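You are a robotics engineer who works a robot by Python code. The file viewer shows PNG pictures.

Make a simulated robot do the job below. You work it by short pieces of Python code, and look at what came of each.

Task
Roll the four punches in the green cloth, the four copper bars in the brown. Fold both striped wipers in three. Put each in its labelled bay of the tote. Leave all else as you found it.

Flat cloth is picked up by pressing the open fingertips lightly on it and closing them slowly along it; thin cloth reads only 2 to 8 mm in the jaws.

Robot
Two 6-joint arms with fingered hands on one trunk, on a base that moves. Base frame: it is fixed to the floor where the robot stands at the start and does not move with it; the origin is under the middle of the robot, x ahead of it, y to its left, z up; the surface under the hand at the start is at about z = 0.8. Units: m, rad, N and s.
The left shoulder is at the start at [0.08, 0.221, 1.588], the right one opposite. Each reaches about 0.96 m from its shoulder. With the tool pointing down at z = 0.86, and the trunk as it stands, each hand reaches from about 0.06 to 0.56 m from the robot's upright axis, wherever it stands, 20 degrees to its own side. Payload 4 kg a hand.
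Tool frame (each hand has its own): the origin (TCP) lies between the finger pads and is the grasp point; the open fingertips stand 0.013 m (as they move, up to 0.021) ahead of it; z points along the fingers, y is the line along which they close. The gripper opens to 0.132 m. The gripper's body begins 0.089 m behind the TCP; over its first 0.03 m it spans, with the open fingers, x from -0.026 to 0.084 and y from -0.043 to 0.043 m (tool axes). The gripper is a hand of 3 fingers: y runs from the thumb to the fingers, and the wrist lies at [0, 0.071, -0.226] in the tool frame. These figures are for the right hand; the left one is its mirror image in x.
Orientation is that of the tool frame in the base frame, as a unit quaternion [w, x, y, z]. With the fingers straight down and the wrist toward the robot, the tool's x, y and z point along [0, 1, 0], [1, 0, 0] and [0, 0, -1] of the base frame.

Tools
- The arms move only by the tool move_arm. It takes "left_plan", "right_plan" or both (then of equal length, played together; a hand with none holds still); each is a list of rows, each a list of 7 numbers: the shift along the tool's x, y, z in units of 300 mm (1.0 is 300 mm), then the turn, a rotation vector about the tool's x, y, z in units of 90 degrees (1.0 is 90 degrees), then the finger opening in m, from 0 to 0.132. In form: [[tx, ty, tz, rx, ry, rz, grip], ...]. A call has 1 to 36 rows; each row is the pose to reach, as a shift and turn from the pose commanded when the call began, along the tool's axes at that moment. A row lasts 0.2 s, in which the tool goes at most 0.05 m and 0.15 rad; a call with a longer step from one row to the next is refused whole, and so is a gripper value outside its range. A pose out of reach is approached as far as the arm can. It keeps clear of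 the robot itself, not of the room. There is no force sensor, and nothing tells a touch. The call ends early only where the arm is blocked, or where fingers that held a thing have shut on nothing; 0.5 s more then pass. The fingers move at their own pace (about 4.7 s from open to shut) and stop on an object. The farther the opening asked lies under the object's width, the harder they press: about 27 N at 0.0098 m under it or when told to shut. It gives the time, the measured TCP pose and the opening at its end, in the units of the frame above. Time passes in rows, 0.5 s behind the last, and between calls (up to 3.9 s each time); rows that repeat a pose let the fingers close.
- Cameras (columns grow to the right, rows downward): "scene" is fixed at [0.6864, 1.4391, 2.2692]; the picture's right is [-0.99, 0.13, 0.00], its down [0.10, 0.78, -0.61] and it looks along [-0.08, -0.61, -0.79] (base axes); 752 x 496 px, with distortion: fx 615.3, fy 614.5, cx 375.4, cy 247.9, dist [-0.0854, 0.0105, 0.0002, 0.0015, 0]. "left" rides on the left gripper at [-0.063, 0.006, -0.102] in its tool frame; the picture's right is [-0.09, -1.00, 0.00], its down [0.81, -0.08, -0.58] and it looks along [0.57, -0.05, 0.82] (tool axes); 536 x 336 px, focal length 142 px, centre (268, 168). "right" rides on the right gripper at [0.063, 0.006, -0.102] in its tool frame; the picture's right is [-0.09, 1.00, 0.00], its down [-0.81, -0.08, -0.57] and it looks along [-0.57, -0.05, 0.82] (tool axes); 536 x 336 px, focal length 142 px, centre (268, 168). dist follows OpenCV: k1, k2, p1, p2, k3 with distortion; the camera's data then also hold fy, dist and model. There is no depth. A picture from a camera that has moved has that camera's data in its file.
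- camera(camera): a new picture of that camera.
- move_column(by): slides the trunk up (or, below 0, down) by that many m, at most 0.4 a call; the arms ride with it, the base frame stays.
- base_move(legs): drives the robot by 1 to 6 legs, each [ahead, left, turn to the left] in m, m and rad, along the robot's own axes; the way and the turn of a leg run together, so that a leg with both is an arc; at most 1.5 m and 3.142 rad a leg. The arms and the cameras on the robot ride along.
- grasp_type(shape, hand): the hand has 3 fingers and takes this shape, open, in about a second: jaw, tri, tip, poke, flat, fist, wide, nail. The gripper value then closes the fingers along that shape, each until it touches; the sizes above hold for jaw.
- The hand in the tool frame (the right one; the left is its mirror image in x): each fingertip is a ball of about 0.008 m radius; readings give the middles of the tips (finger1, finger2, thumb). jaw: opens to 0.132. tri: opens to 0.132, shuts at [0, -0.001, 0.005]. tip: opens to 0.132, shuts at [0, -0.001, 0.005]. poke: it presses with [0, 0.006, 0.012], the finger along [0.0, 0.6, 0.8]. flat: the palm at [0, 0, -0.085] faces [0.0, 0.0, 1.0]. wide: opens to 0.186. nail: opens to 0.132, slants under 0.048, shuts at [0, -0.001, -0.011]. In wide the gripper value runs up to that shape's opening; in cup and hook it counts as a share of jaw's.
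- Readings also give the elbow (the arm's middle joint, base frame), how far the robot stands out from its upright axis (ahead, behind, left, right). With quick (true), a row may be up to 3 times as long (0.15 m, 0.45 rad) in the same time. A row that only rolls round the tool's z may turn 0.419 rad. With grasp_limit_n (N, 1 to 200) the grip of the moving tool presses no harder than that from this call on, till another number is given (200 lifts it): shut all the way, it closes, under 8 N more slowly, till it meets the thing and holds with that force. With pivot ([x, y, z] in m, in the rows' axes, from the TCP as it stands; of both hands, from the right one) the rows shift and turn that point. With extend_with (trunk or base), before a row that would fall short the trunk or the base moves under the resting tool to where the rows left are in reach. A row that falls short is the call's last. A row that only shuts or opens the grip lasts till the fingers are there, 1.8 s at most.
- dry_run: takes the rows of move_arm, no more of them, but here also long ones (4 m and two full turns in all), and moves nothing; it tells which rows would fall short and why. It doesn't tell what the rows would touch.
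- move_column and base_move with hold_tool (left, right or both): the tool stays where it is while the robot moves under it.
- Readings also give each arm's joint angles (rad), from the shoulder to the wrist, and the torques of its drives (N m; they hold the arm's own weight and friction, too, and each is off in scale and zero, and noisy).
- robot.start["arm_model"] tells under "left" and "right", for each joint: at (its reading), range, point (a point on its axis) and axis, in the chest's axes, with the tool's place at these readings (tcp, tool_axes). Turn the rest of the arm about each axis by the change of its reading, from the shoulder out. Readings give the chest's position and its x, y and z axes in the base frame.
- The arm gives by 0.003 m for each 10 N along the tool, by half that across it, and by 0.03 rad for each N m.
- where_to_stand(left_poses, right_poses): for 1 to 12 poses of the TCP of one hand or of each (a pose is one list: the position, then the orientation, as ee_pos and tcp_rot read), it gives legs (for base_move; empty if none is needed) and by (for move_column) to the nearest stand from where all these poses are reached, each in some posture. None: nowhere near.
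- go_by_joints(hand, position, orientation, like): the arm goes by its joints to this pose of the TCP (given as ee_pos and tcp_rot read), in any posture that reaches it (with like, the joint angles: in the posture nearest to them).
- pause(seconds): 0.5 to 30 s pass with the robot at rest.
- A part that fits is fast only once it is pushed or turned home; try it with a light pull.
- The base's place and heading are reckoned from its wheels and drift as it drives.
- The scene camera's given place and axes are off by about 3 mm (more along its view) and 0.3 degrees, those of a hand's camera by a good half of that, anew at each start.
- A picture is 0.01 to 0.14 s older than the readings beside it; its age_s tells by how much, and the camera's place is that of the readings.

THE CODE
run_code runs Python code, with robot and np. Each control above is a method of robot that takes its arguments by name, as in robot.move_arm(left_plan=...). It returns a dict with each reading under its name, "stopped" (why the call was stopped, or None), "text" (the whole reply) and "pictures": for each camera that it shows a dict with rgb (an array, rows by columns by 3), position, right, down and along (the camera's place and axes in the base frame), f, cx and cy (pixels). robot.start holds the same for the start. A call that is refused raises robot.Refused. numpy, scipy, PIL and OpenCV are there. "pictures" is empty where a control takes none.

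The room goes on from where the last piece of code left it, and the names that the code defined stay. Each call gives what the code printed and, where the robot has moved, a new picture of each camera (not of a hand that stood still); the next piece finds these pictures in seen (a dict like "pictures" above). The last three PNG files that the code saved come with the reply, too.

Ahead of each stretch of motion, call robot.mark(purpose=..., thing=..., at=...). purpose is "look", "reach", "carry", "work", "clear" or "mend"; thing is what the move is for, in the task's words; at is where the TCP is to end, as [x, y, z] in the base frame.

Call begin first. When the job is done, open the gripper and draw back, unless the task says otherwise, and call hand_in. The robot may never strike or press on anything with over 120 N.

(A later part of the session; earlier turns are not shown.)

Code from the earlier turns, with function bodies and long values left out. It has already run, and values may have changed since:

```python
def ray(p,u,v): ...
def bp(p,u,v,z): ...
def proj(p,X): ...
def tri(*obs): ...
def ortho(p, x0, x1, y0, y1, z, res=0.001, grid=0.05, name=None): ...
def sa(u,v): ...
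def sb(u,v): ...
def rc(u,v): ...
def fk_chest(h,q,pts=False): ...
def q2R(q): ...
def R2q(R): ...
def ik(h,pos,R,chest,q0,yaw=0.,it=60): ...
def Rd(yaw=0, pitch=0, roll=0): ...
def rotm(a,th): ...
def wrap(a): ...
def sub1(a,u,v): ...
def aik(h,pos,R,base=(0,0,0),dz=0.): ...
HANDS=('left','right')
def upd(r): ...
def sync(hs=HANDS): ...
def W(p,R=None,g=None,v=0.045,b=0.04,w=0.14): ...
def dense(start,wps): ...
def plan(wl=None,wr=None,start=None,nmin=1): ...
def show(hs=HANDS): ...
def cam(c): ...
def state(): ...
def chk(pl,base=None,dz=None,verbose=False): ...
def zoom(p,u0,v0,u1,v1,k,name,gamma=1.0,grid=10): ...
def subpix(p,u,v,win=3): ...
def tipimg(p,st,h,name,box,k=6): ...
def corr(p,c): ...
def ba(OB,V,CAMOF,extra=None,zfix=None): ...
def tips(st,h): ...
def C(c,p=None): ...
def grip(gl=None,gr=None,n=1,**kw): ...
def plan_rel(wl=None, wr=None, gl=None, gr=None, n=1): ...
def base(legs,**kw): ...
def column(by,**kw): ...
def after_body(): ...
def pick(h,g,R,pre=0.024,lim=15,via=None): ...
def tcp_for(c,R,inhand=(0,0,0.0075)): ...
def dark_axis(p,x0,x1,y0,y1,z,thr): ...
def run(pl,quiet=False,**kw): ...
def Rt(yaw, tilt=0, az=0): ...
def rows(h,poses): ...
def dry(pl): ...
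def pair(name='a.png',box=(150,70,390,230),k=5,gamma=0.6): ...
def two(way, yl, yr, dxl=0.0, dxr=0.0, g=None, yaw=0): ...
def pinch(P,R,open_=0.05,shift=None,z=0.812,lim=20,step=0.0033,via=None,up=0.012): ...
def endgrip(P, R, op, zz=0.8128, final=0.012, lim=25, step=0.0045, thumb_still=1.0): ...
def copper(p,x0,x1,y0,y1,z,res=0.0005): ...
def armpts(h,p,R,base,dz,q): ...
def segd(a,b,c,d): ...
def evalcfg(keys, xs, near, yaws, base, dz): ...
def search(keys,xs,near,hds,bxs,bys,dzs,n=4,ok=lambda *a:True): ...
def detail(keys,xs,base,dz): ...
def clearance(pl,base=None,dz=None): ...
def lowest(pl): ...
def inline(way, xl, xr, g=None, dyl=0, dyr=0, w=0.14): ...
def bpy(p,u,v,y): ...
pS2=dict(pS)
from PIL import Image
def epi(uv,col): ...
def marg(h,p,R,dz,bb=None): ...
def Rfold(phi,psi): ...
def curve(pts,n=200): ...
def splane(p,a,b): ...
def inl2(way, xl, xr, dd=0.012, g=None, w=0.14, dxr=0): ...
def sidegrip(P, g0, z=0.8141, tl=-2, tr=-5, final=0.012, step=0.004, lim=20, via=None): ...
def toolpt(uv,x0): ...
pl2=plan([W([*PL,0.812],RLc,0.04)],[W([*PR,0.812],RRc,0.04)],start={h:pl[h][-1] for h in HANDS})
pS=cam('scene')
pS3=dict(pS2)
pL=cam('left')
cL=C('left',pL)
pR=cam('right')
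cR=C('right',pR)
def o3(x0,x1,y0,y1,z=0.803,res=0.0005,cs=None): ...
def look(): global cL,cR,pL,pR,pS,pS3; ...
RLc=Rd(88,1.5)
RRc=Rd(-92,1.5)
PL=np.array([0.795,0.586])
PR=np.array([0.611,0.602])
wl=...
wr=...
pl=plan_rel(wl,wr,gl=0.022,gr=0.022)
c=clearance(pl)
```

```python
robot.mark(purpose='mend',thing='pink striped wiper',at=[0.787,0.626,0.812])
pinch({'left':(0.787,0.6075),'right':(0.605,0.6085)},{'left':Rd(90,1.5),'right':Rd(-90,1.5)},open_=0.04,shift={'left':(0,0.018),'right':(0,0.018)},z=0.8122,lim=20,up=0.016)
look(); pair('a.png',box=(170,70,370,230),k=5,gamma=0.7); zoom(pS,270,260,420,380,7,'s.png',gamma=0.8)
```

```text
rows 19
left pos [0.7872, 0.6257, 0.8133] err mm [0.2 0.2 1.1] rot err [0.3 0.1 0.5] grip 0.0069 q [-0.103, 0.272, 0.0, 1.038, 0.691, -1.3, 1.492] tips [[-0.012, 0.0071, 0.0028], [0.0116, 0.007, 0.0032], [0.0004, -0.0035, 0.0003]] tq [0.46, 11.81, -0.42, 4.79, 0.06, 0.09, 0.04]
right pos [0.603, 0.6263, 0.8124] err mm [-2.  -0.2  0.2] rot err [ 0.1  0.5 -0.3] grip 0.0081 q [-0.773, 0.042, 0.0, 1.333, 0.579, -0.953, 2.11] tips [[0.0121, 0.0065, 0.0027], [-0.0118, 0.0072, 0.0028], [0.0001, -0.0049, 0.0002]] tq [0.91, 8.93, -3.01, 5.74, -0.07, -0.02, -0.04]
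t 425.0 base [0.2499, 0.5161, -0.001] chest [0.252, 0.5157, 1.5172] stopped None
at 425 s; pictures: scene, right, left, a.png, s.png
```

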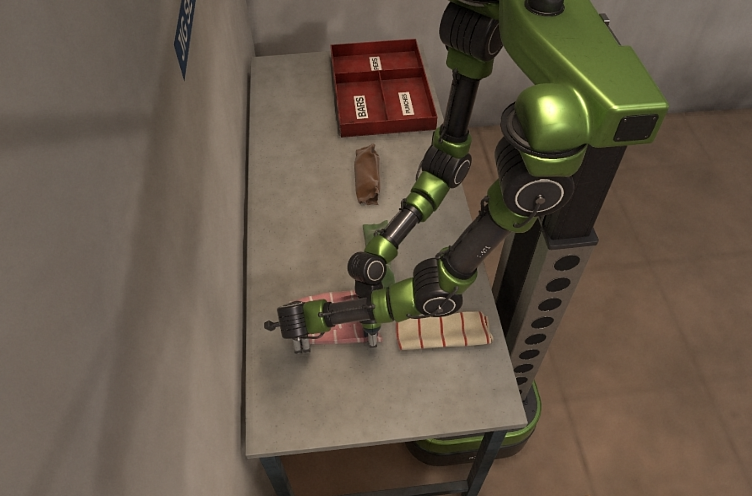

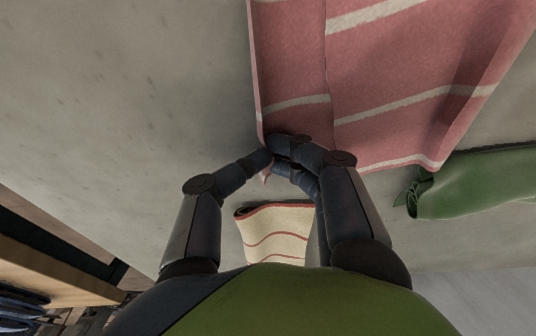

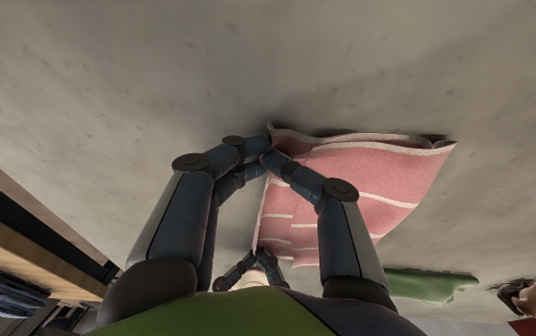

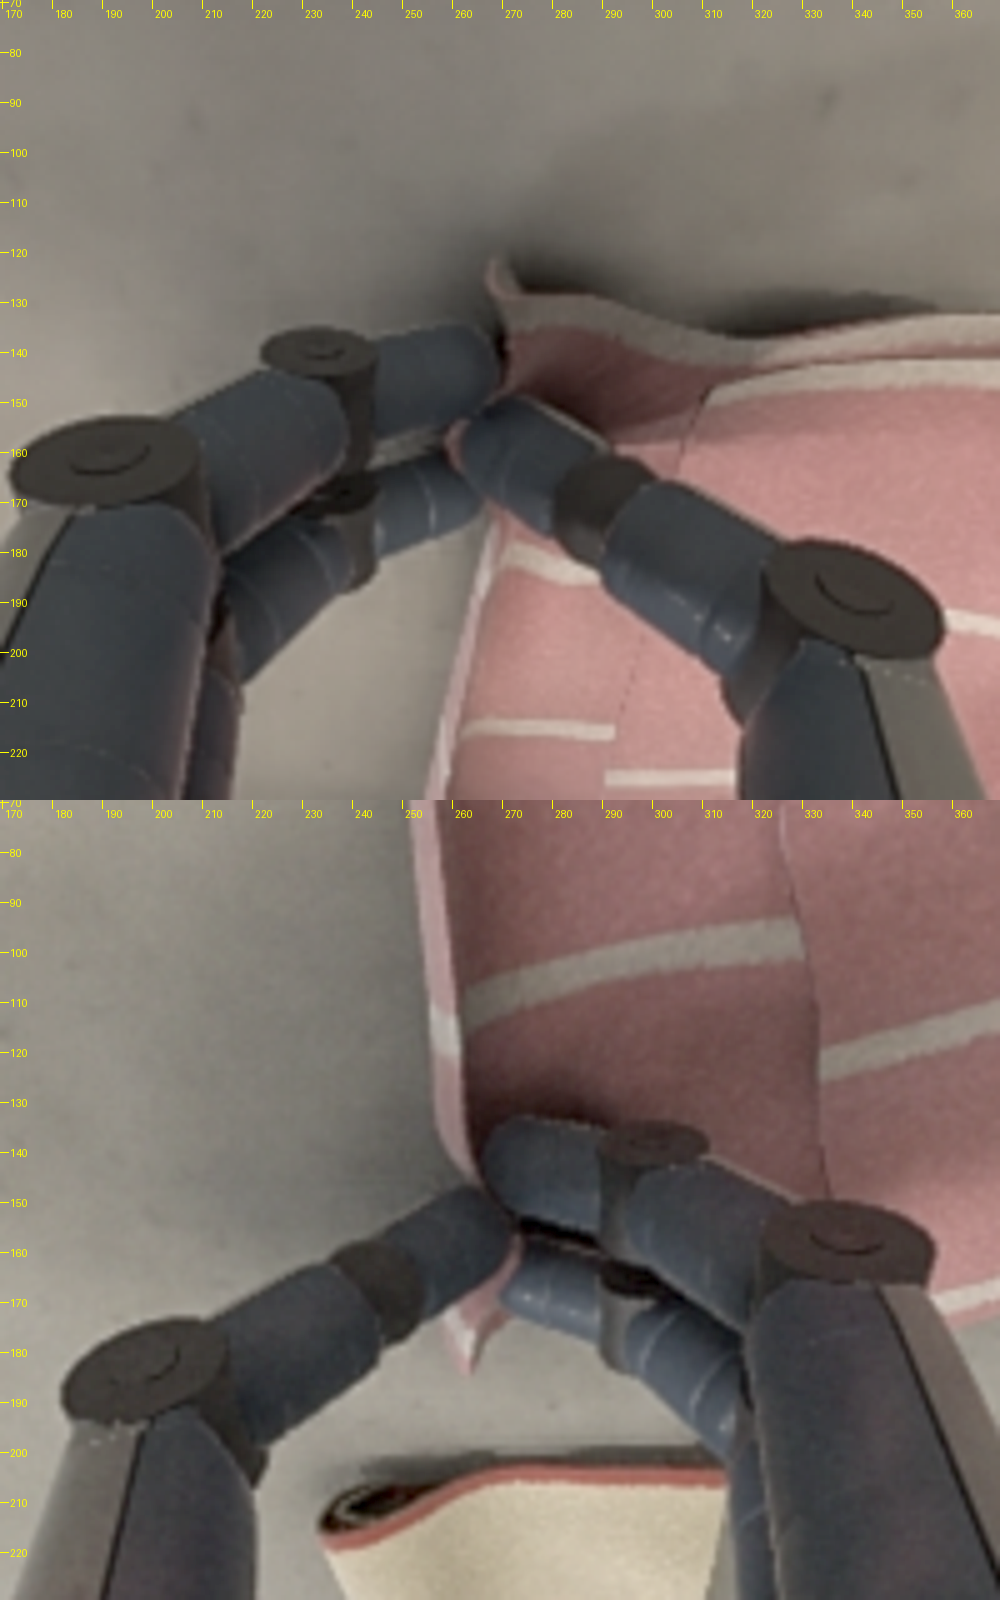

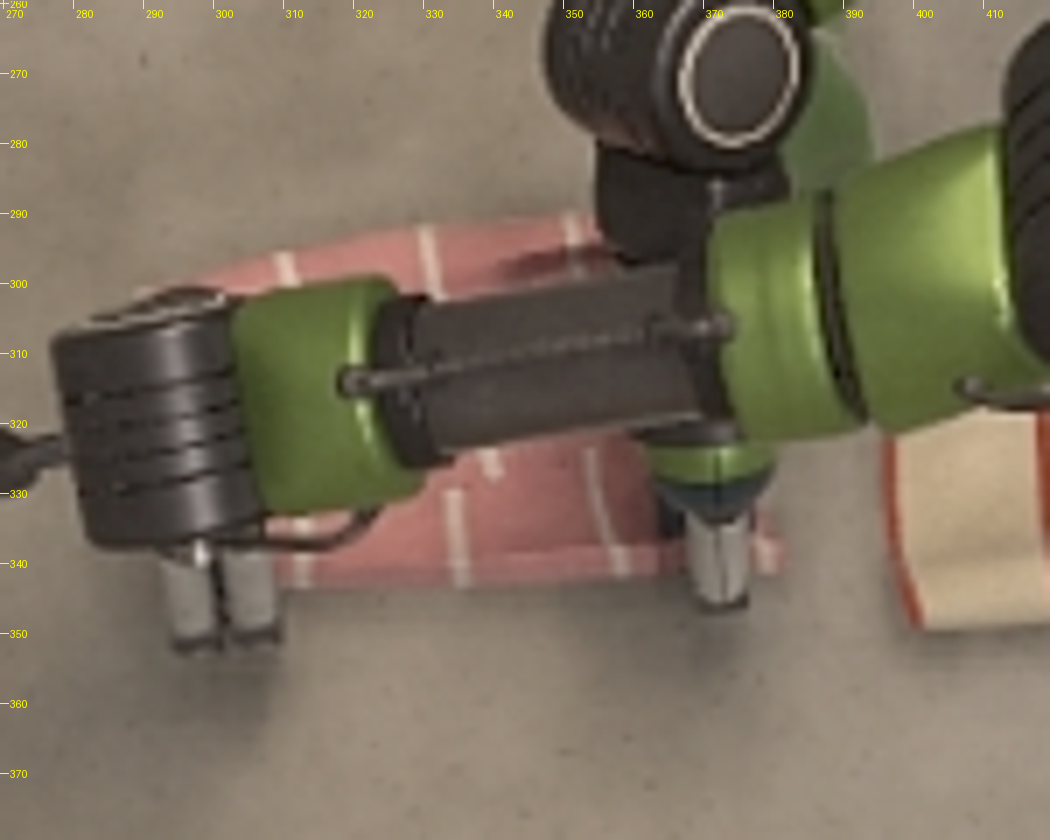

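```python
a=zoom(pL,245,115,305,195,11,None,gamma=0.6,grid=5); b_=zoom(pR,240,110,300,190,11,None,gamma=0.55,grid=5)
M=Image.new('RGB',(a.width*2,a.height)); M.paste(a,(0,0)); M.paste(b_,(a.width,0)); M.save('a.png')
zoom(pL,235,170,315,270,9,'l.png',gamma=0.9,grid=5)
for z in (0.805,0.81,0.815,0.82,0.825):
    X=bp(cR,258.5,117,z); print('s2 ridge',np.round(X,4),proj(cL,X).round(1),proj(pS3,X).round(1))
for z in (0.805,0.81,0.815,0.82,0.825):
    X=bp(cL,268,175,z); print('s4 ridge',np.round(X,4),proj(pS3,X).round(1))
zoom(pS,300,325,390,355,14,'s.png',gamma=0.8,grid=5)
```

```text
s2 ridge [0.636  0.6307 0.805 ] [253.9 241.3] [358.4 340.6]
s2 ridge [0.6374 0.6303 0.81  ] [253.8 244.2] [357.9 339.6]
s2 ridge [0.6389 0.63   0.815 ] [253.7 247.3] [357.3 338.6]
s2 ridge [0.6403 0.6296 0.82  ] [253.6 250.6] [356.7 337.7]
s2 ridge [0.6417 0.6293 0.825 ] [253.5 254. ] [356.1 336.7]
s4 ridge [0.7628 0.6228 0.805 ] [311.3 343. ]
s4 ridge [0.7667 0.6231 0.81  ] [309.7 342.4]
s4 ridge [0.7706 0.6233 0.815 ] [308.1 341.7]
s4 ridge [0.7745 0.6235 0.82  ] [306.4 341. ]
s4 ridge [0.7784 0.6238 0.825 ] [304.8 340.3]
at 425 s; pictures: a.png, l.png, s.png
```

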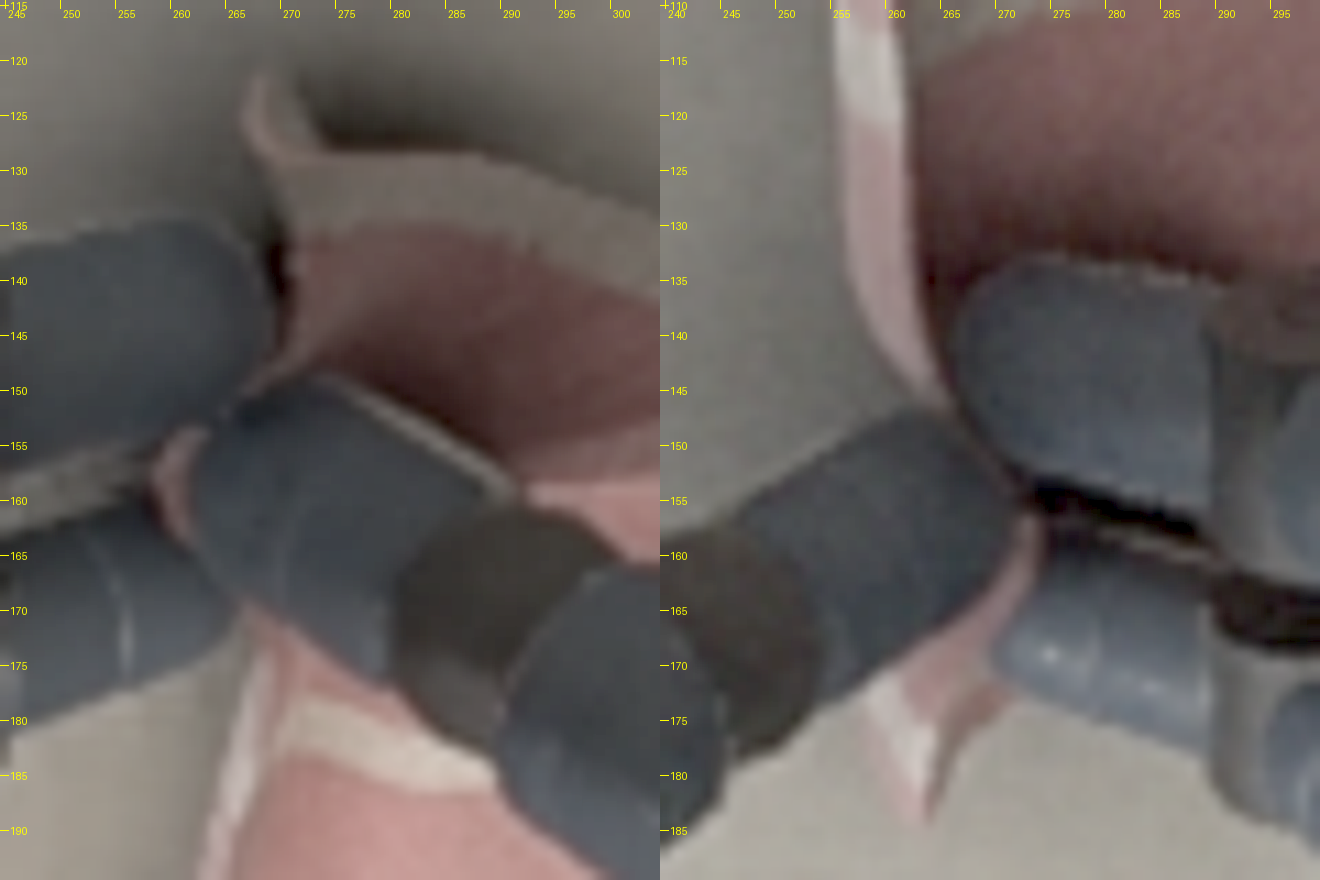

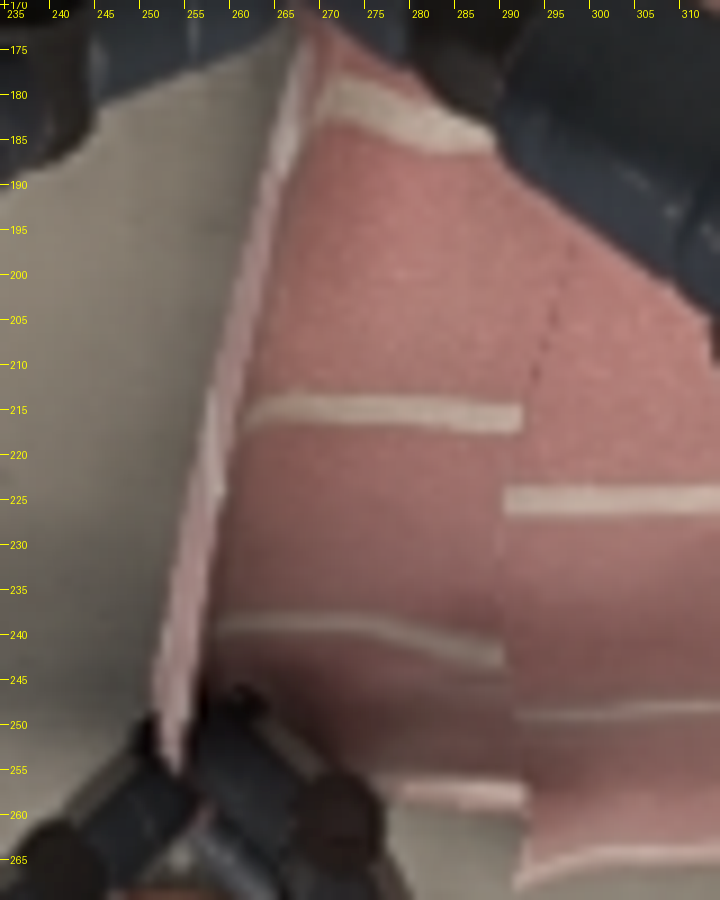

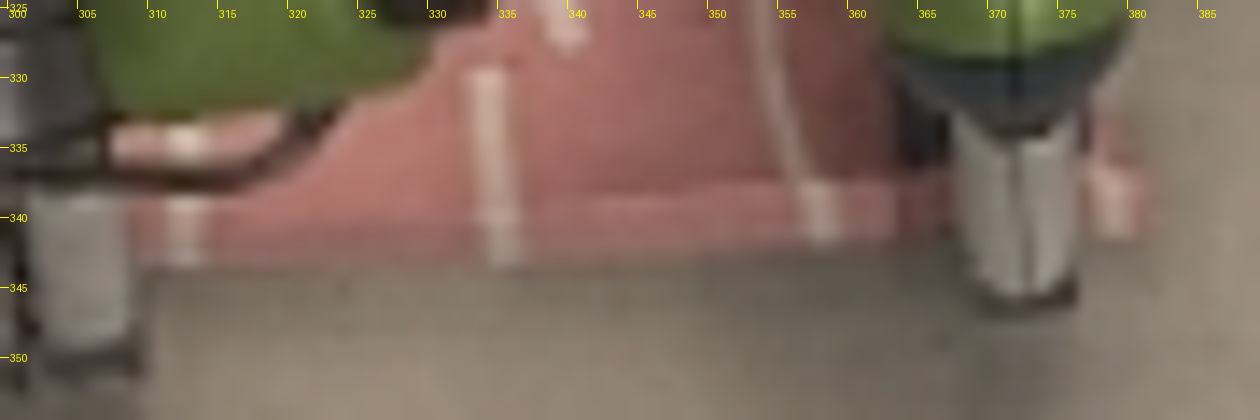

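```python
RLc=Rd(90,1.0); RRc=Rd(-90,3.5)
wl=[W([0.787,0.627,0.820],RLc,0.016,v=0.006,b=0.003),W([0.787,0.629,0.825],RLc,0.06,v=0.01)]
wr=[W([0.605,0.628,0.820],RRc,0.016,v=0.006,b=0.003),W([0.605,0.636,0.825],RRc,0.06,v=0.01)]
pl=plan_rel(wl,wr,gl=0.014,gr=0.014); print(len(pl['left'])); assert dry(pl)
robot.mark(purpose='mend',thing='pink striped wiper',at=[0.787,0.629,0.825])
run(pl); look(); o3(0.54,0.84,0.52,0.70,z=0.802,res=0.0004)
```

```text
9
dry 9 ['every row is in reach']
rows 9
left pos [0.7873, 0.6301, 0.8248] err mm [ 0.3  1.1 -0.2] rot err [0.1 0.1 0.5] grip 0.0594 q [-0.089, 0.255, 0.0, 1.098, 0.695, -1.342, 1.506] tips [[-0.0116, 0.038, 0.0049], [0.0118, 0.0381, 0.0055], [0.0002, -0.0395, 0.0035]] tq [-0.04, 12.77, -0.6, 5.71, 0.38, -0.03, 0.11]
right pos [0.6033, 0.6366, 0.8247] err mm [-1.7  0.6 -0.3] rot err [ 0.2  0.3 -0.1] grip 0.0591 q [-0.806, 0.063, 0.0, 1.351, 0.52, -0.988, 2.183] tips [[0.0128, 0.0371, 0.0049], [-0.0124, 0.0384, 0.0055], [-0.0002, -0.0396, 0.0036]] tq [1.28, 10.49, -3.07, 6.78, -0.21, 0.09, -0.11]
t 427.8 base [0.2499, 0.5162, -0.001] chest [0.2526, 0.5162, 1.5171] stopped None
at 428 s; pictures: scene, right, left, o.png
```

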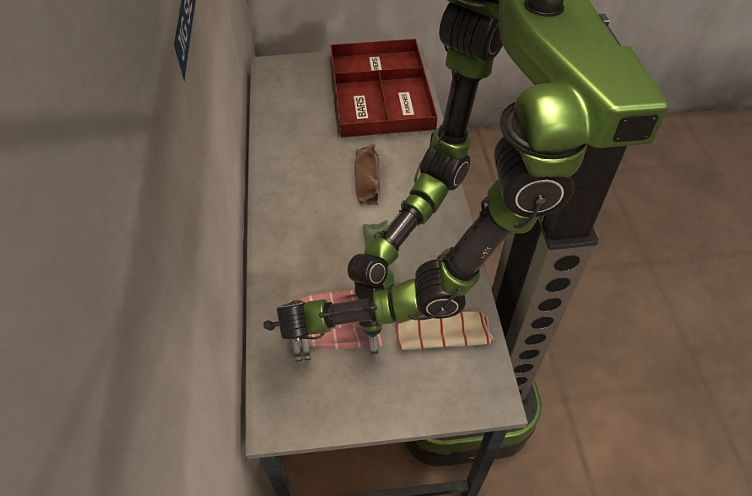

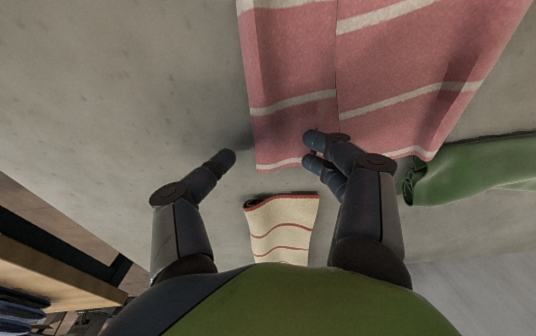

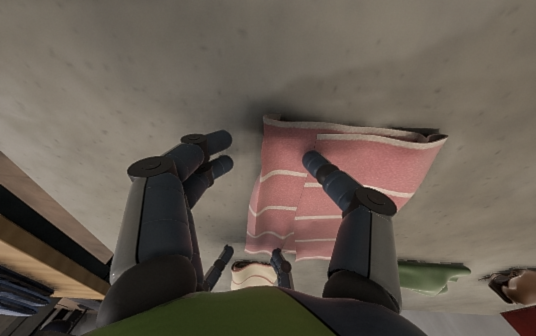

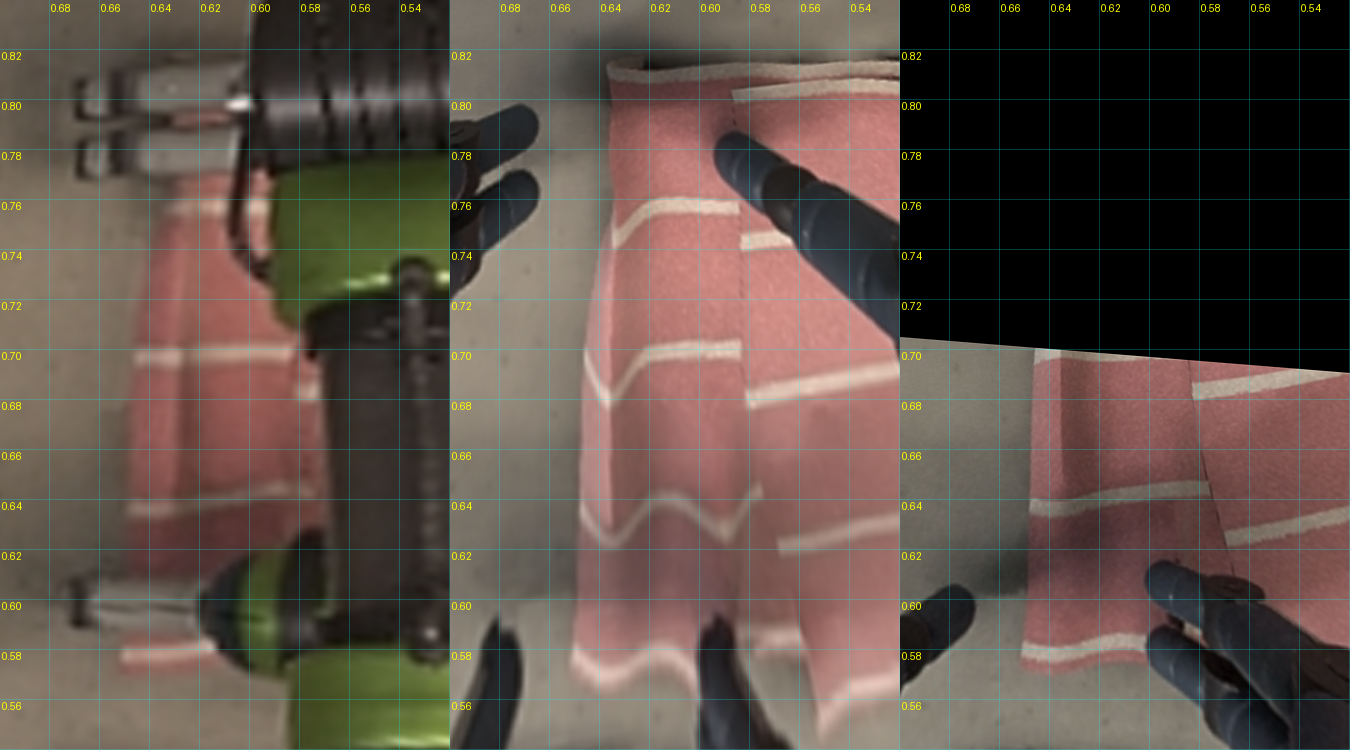

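```python
def sweep(P,R,g0,z0,z1,still,final=0.010,step=0.004,up=0.010,via=None):
    # P[h]=(x,y of TCP at the start); still=-1: the -y tip stays put, +1: the +y tip stays put
    T={h:np.array([*P[h],z0[h]]) for h in P}
    w={h:(via or {}).get(h,[])+[W(T[h]+[0,0,up],R[h],g0[h],b=0.006,v=0.025),W(T[h],None,g0[h],v=0.007)] for h in P}
    pl=plan(w.get('left'),w.get('right')); n=int(np.ceil((max(g0.values())-final)/step))
    for h in P:
        s=np.array([0,still*(g0[h]-final)/2,z1[h]-z0[h]]); pl[h].append([T[h],R[h],g0[h]])
        for k in range(1,n+1): pl[h].append([T[h]+s*k/n,R[h],g0[h]+(final-g0[h])*k/n])
        pl[h].append([T[h]+s,R[h],0.0])
    return pl
pl=sweep({'left':(0.785,0.617),'right':(0.606,0.628)},{'left':Rd(90,2),'right':Rd(-90,2.5)},{'left':0.05,'right':0.049},{'left':0.8124,'right':0.8123},{'left':0.8114,'right':0.8113},-1)
_=clearance(pl); assert dry(pl)
robot.mark(purpose='mend',thing='pink striped wiper',at=[0.785,0.597,0.8114])
run(pl,grasp_limit_n=15); look(); pair('a.png',box=(190,90,350,210),k=6,gamma=0.65); zoom(pS,280,290,400,370,9,'s.png',gamma=0.8)
```

```text
arm-arm clearance min 0.043 at 13
dry 15 ['every row is in reach']
rows 15
left pos [0.785, 0.598, 0.813] err mm [0.  1.  1.6] rot err [ 0.3 -0.1  0.3] grip 0.0075 q [-0.168, 0.278, 0.0, 1.033, 0.686, -1.257, 1.545] tips [[-0.0118, 0.008, 0.0028], [0.0118, 0.0065, 0.0026], [0.0003, -0.0051, 0.0013]] tq [-0.41, 11.59, -0.87, 4.77, 0.3, 0.02, 0.03]
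right pos [0.6042, 0.6092, 0.8125] err mm [-1.8  0.7  1.2] rot err [ 0.1  0.2 -0.1] grip 0.0075 q [-0.745, 0.017, 0.0, 1.365, 0.571, -0.983, 2.093] tips [[0.012, 0.0081, 0.003], [-0.0121, 0.0072, 0.0032], [-0.0002, -0.0053, 0.0012]] tq [1.4, 6.76, -2.86, 5.17, -0.37, -0.07, -0.12]
t 431.7 base [0.2499, 0.5162, -0.001] chest [0.2517, 0.516, 1.5172] stopped None
at 432 s; pictures: scene, right, left, a.png, s.png
```

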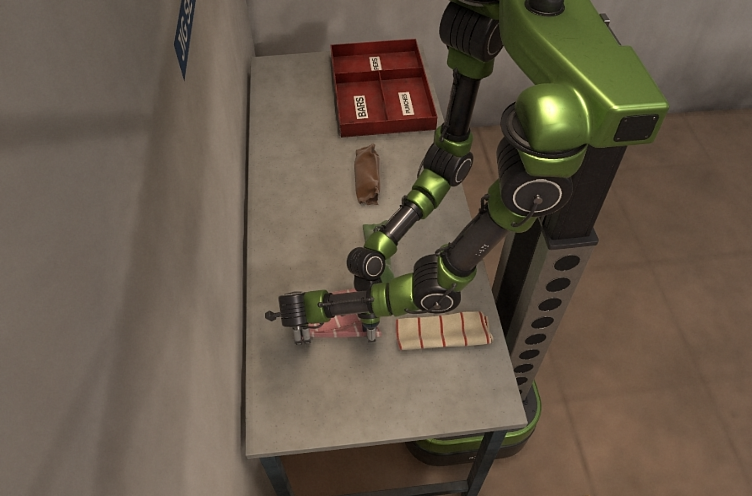

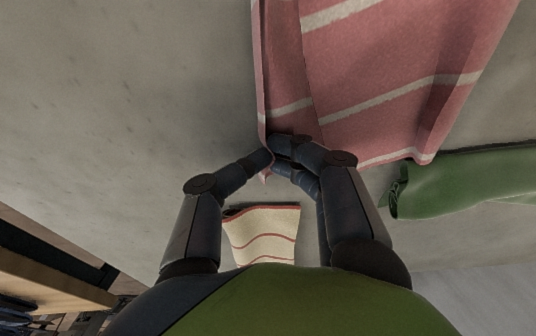

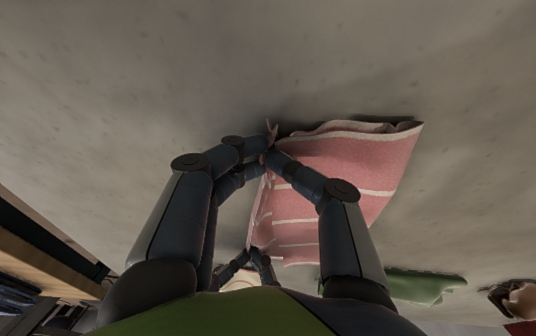

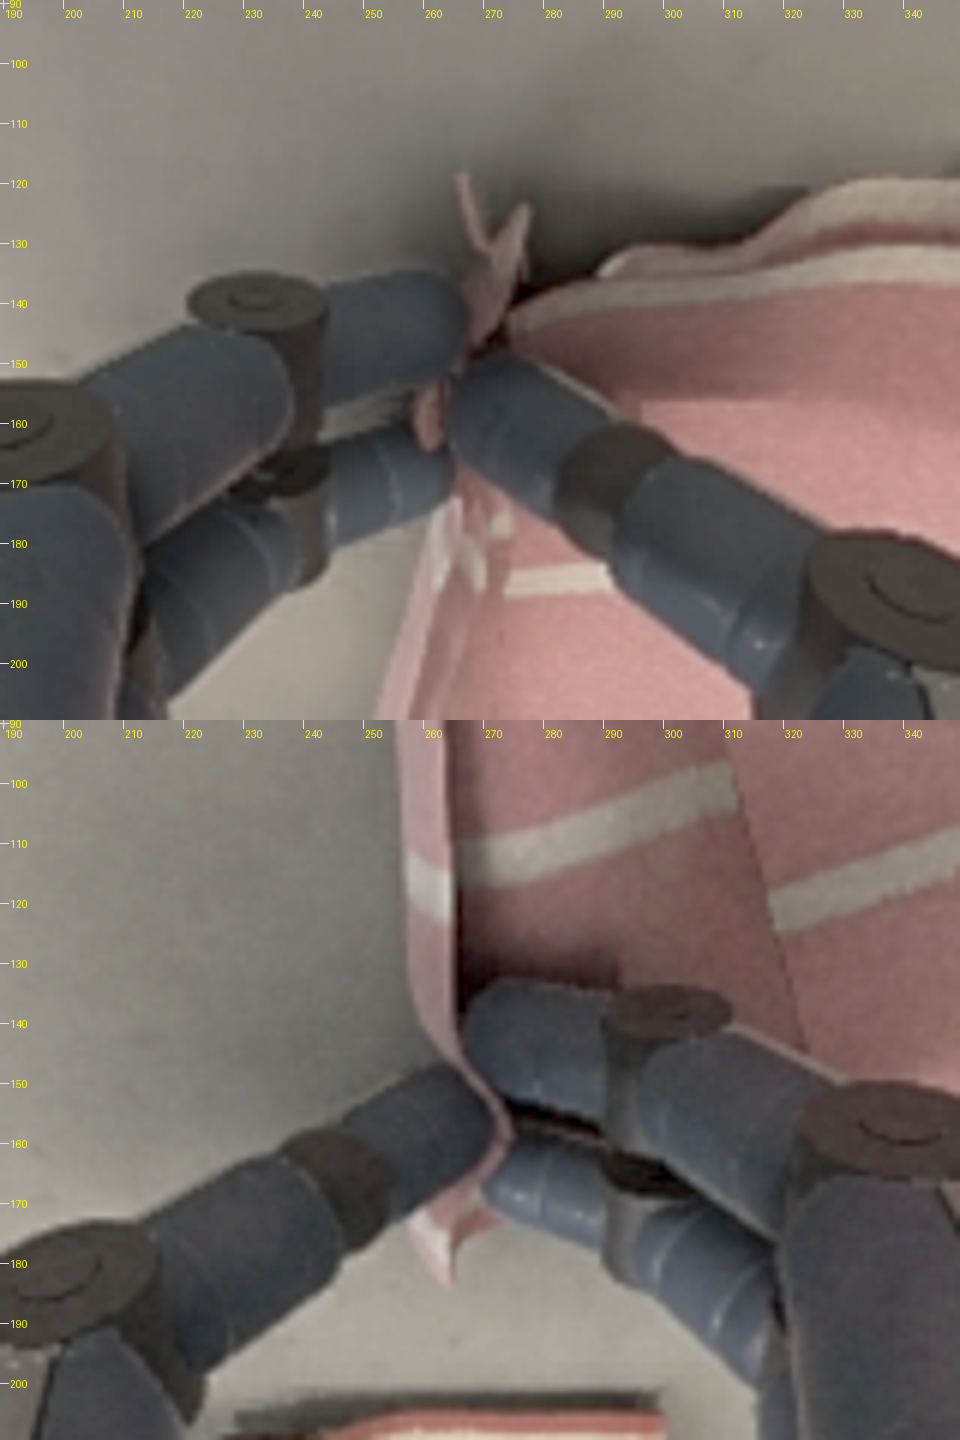

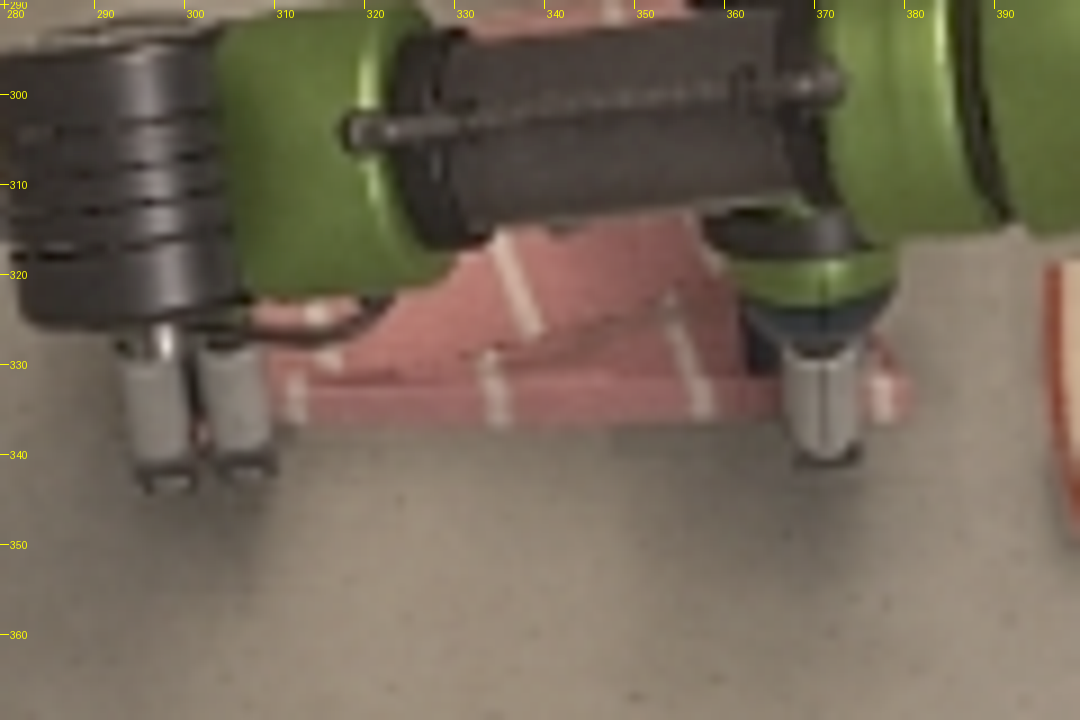

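```python
wl=[W([0.785,0.594,0.828],None,None,v=0.007,b=0.006),W([0.785,0.575,0.875],Rt(90,0),None,v=0.016)]
wr=[W([0.606,0.603,0.828],None,None,v=0.007,b=0.006),W([0.606,0.577,0.875],Rt(-90,0),None,v=0.016)]
pl=plan(wl,wr); _=clearance(pl)
robot.mark(purpose='work',thing='pink striped wiper',at=[0.785,0.575,0.875])
run(pl,grasp_limit_n=12); look(); pair('a.png',box=(190,90,350,210),k=6,gamma=0.65); zoom(pS,270,270,400,360,8,'s.png',gamma=0.8)
```

```text
arm-arm clearance min 0.043 at 0
rows 7
left pos [0.785, 0.5754, 0.8748] err mm [ 0.   0.4 -0.2] rot err [0.5 0.1 0.1] grip 0.0051 q [-0.201, 0.234, 0.0, 1.274, 0.686, -1.395, 1.689] tips [[-0.013, 0.0065, 0.0038], [0.0119, 0.0069, 0.0038], [0.0003, -0.0051, 0.0013]] tq [0.14, 13.25, -0.59, 6.21, 0.52, -0.02, 0.11]
right pos [0.6043, 0.5769, 0.8748] err mm [-1.7 -0.1 -0.2] rot err [-0.   0.1 -0.1] grip 0.0051 q [-0.66, -0.091, 0.0, 1.658, 0.585, -1.162, 2.107] tips [[0.0121, 0.0086, 0.0046], [-0.0124, 0.0067, 0.0036], [-0.0002, -0.0053, 0.0012]] tq [1.85, 7.76, -3.05, 6.6, -0.07, 0.04, -0.18]
t 433.6 base [0.2499, 0.5162, -0.001] chest [0.2523, 0.5155, 1.5171] stopped None
at 434 s; pictures: scene, right, left, a.png, s.png
```

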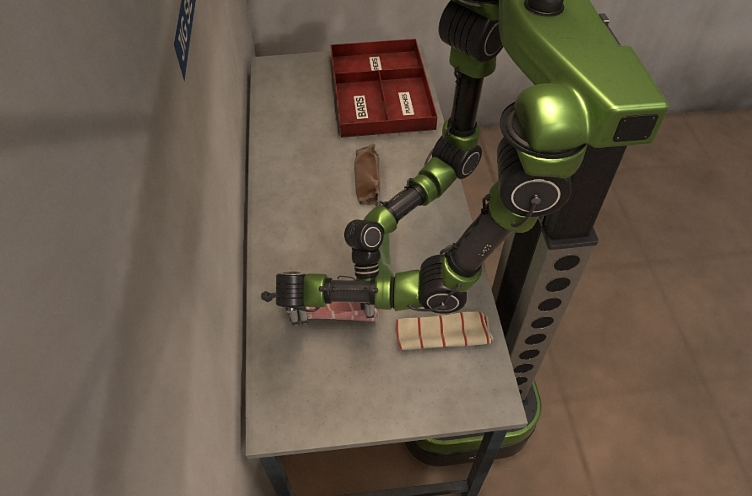

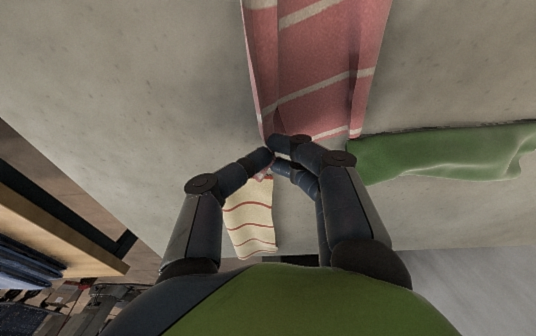

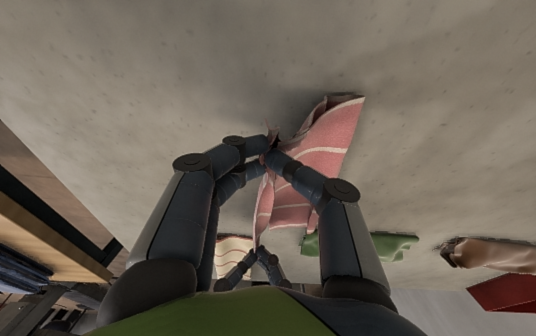

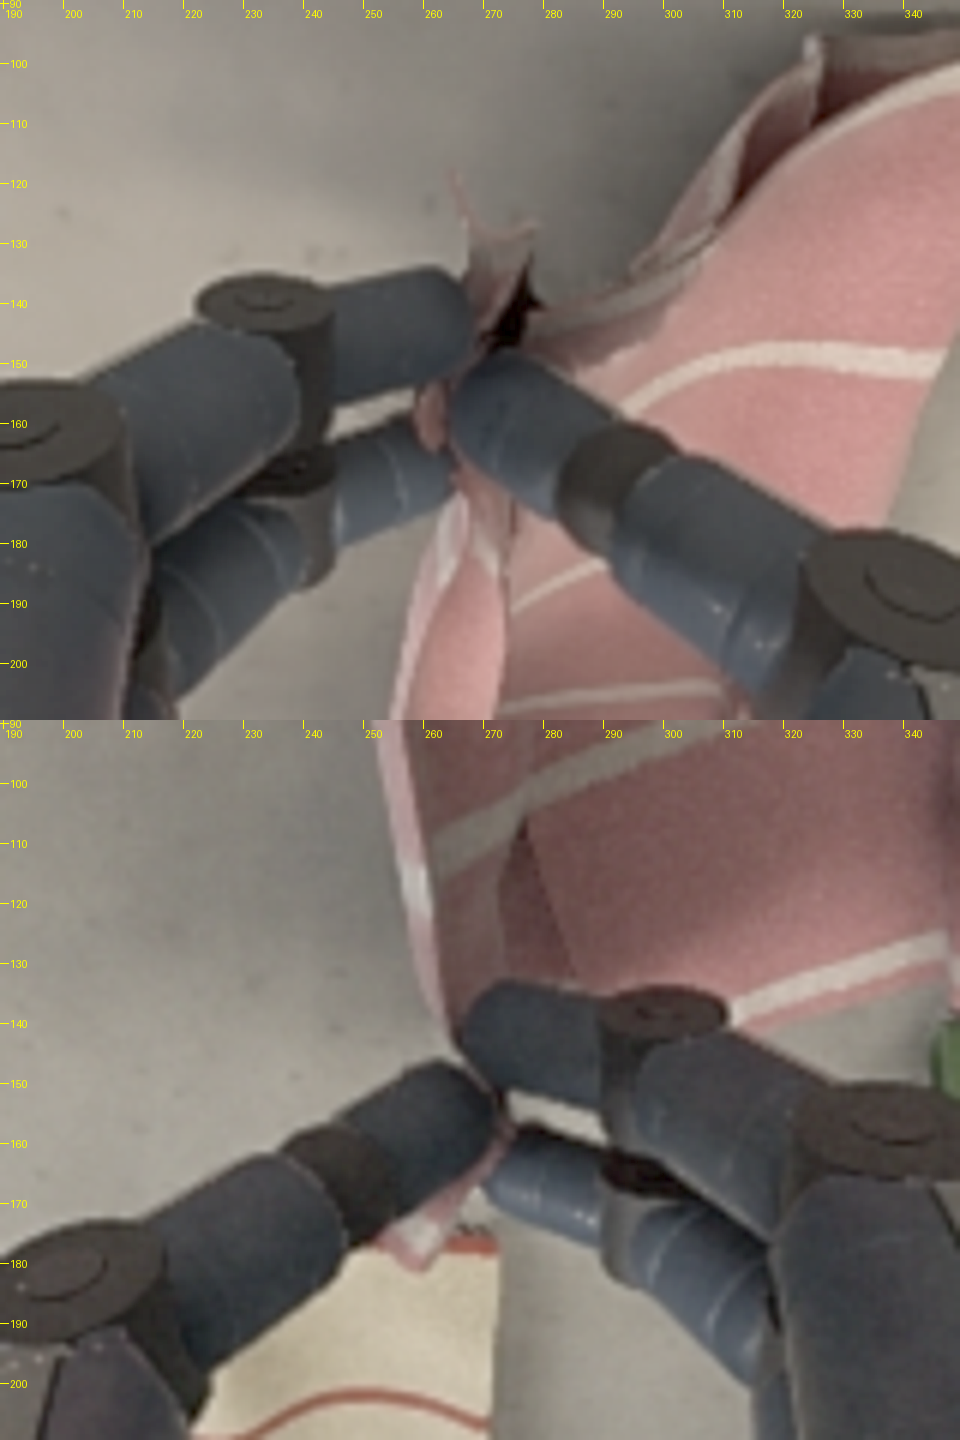

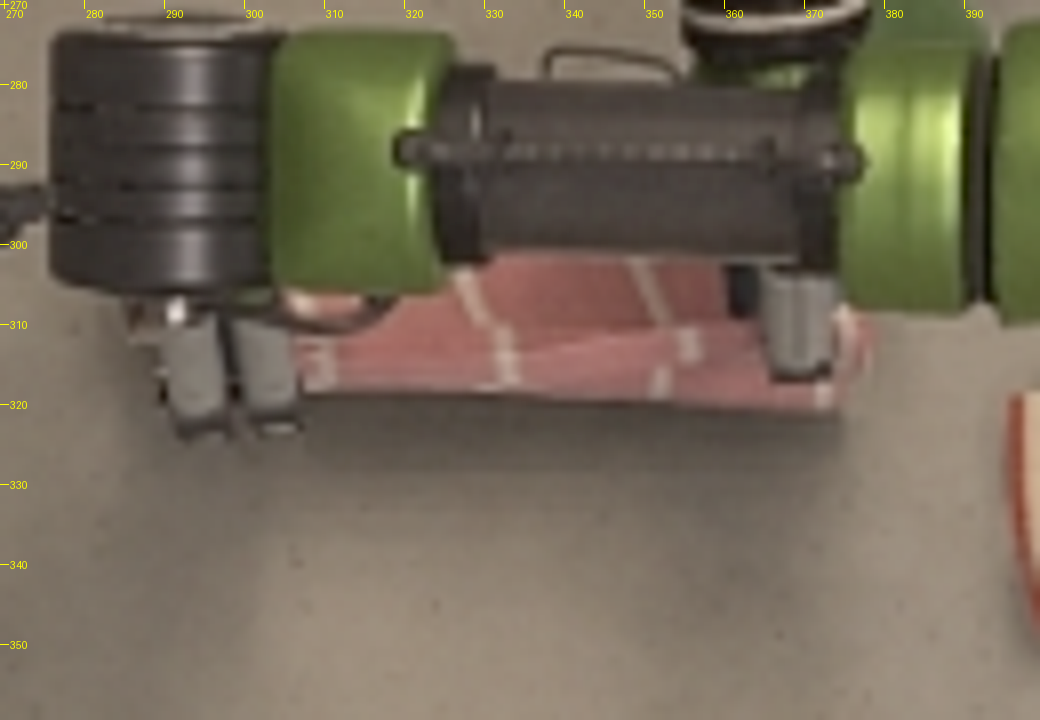

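```python
way=[(0.545,0.95,0,0.025),(0.555,1.03,0,0.028),(0.578,1.078,0,0.025)]
wl,wr=inline(way,0.785,0.606)
wr[1]['R']=Rt(-90,3,90); wr[2]['R']=Rt(-90,5,90)
pl=plan(wl,wr); chk(pl); c=clearance(pl); assert min(c)>0.022
robot.mark(purpose='work',thing='pink striped wiper',at=[0.785,0.578,1.078])
run(pl); look(); pair('a.png',box=(190,50,350,210),k=5,gamma=0.65); zoom(pS,265,240,405,350,8,'s.png',gamma=0.8)
```

```text
left N 10 min margin 0.17 at 9 max joint step 0.07 end q [-0.2   0.3   0.    1.79  0.71 -1.84  2.05]
right N 10 min margin 0.39 at 9 max joint step 0.08 end q [-0.61 -0.03  0.    2.18  0.62 -1.62  2.38]
arm-arm clearance min 0.024 at 9
rows 10
left pos [0.7851, 0.578, 1.0775] err mm [ 0.1  0.  -0.5] rot err [0.5 0.1 0.1] grip 0.0051 q [-0.195, 0.295, 0.0, 1.791, 0.705, -1.845, 2.053] tips [[-0.013, 0.0065, 0.0038], [0.0119, 0.0069, 0.0038], [0.0003, -0.0051, 0.0013]] tq [0.33, 13.8, -0.75, 6.14, 0.33, 0.2, 0.14]
right pos [0.605, 0.578, 1.0781] err mm [-1.   0.   0.1] rot err [ 0.   0.4 -0.2] grip 0.0048 q [-0.614, -0.026, 0.0, 2.178, 0.62, -1.62, 2.393] tips [[0.0121, 0.0086, 0.0046], [-0.0124, 0.0067, 0.0036], [-0.0002, -0.0053, 0.0012]] tq [1.74, 7.99, -3.0, 6.41, 0.05, 0.38, -0.16]
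t 436.4 base [0.2499, 0.5162, -0.001] chest [0.2528, 0.5159, 1.5171] stopped None
at 437 s; pictures: scene, right, left, a.png, s.png
```

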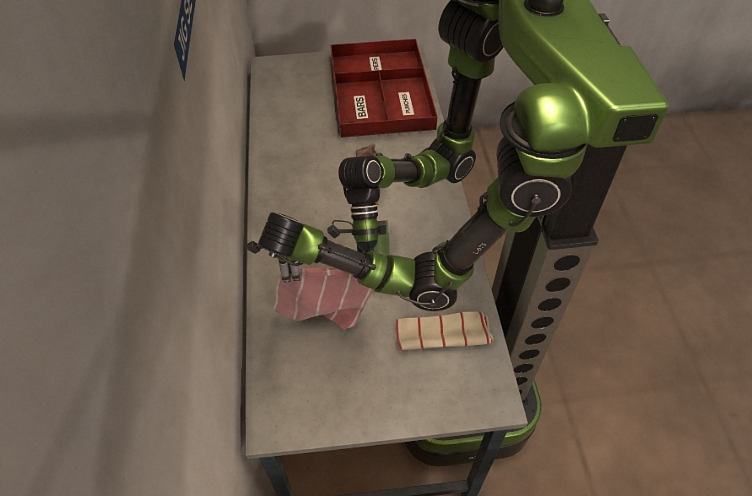

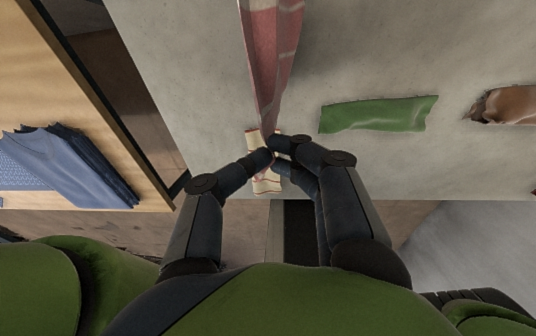

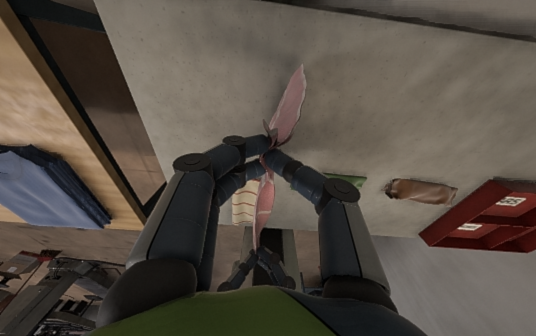

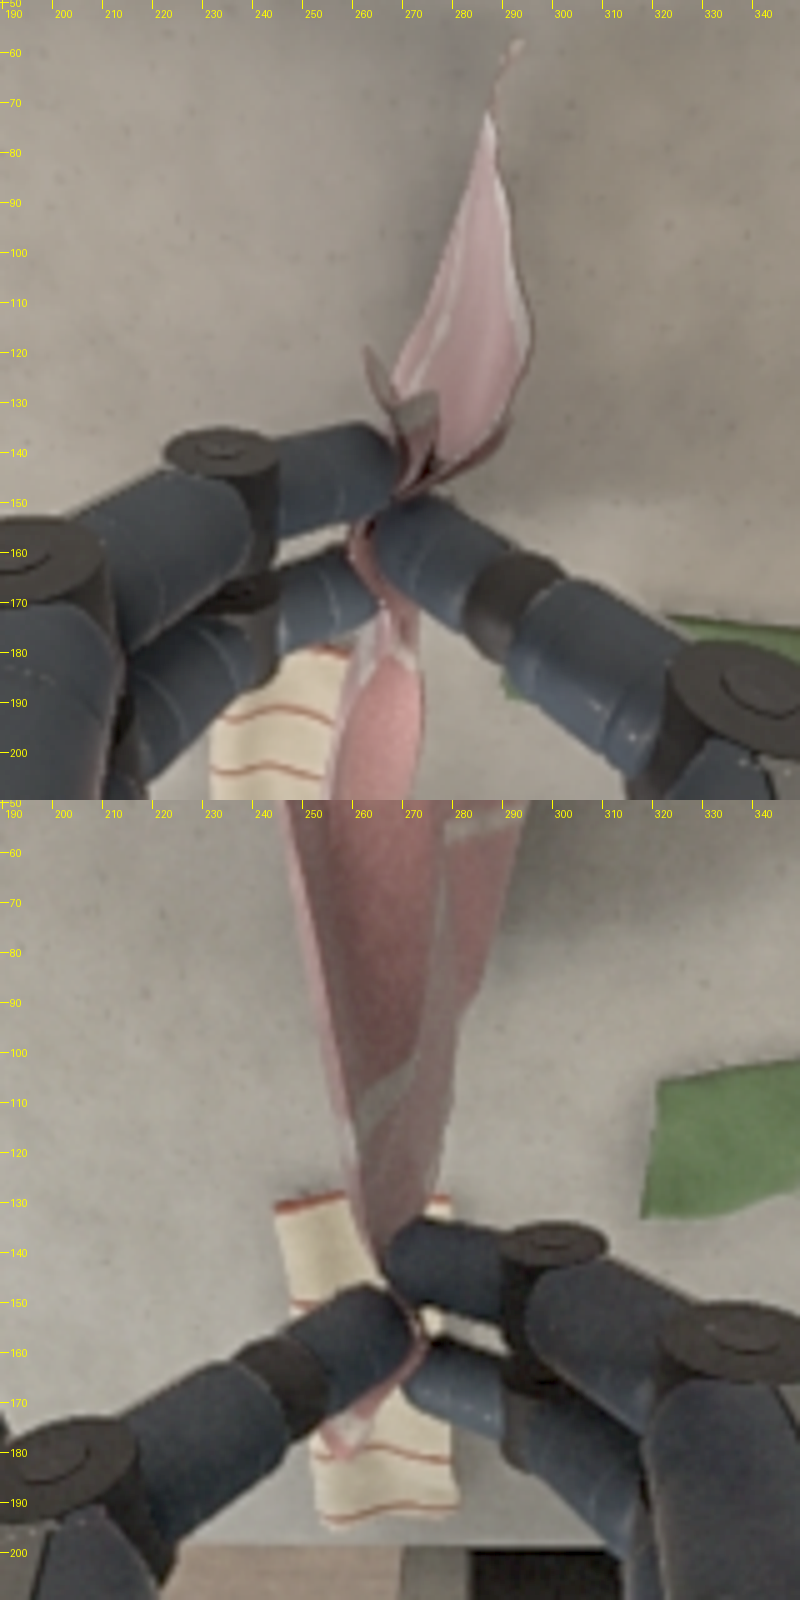

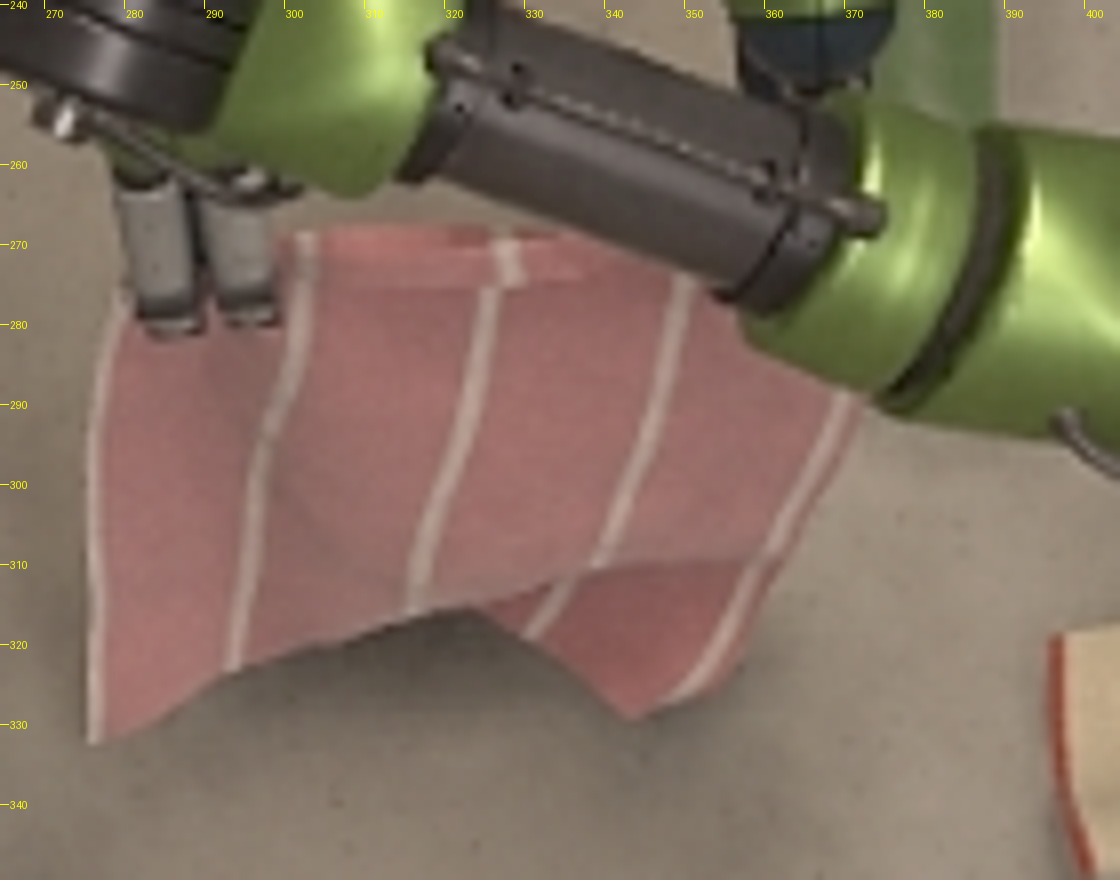

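```python
look(); pair('a.png',box=(190,20,350,210),k=4,gamma=0.65); zoom(pS,265,240,405,350,8,'s.png',gamma=0.8)
```

```text
at 439 s; pictures: a.png, s.png
```

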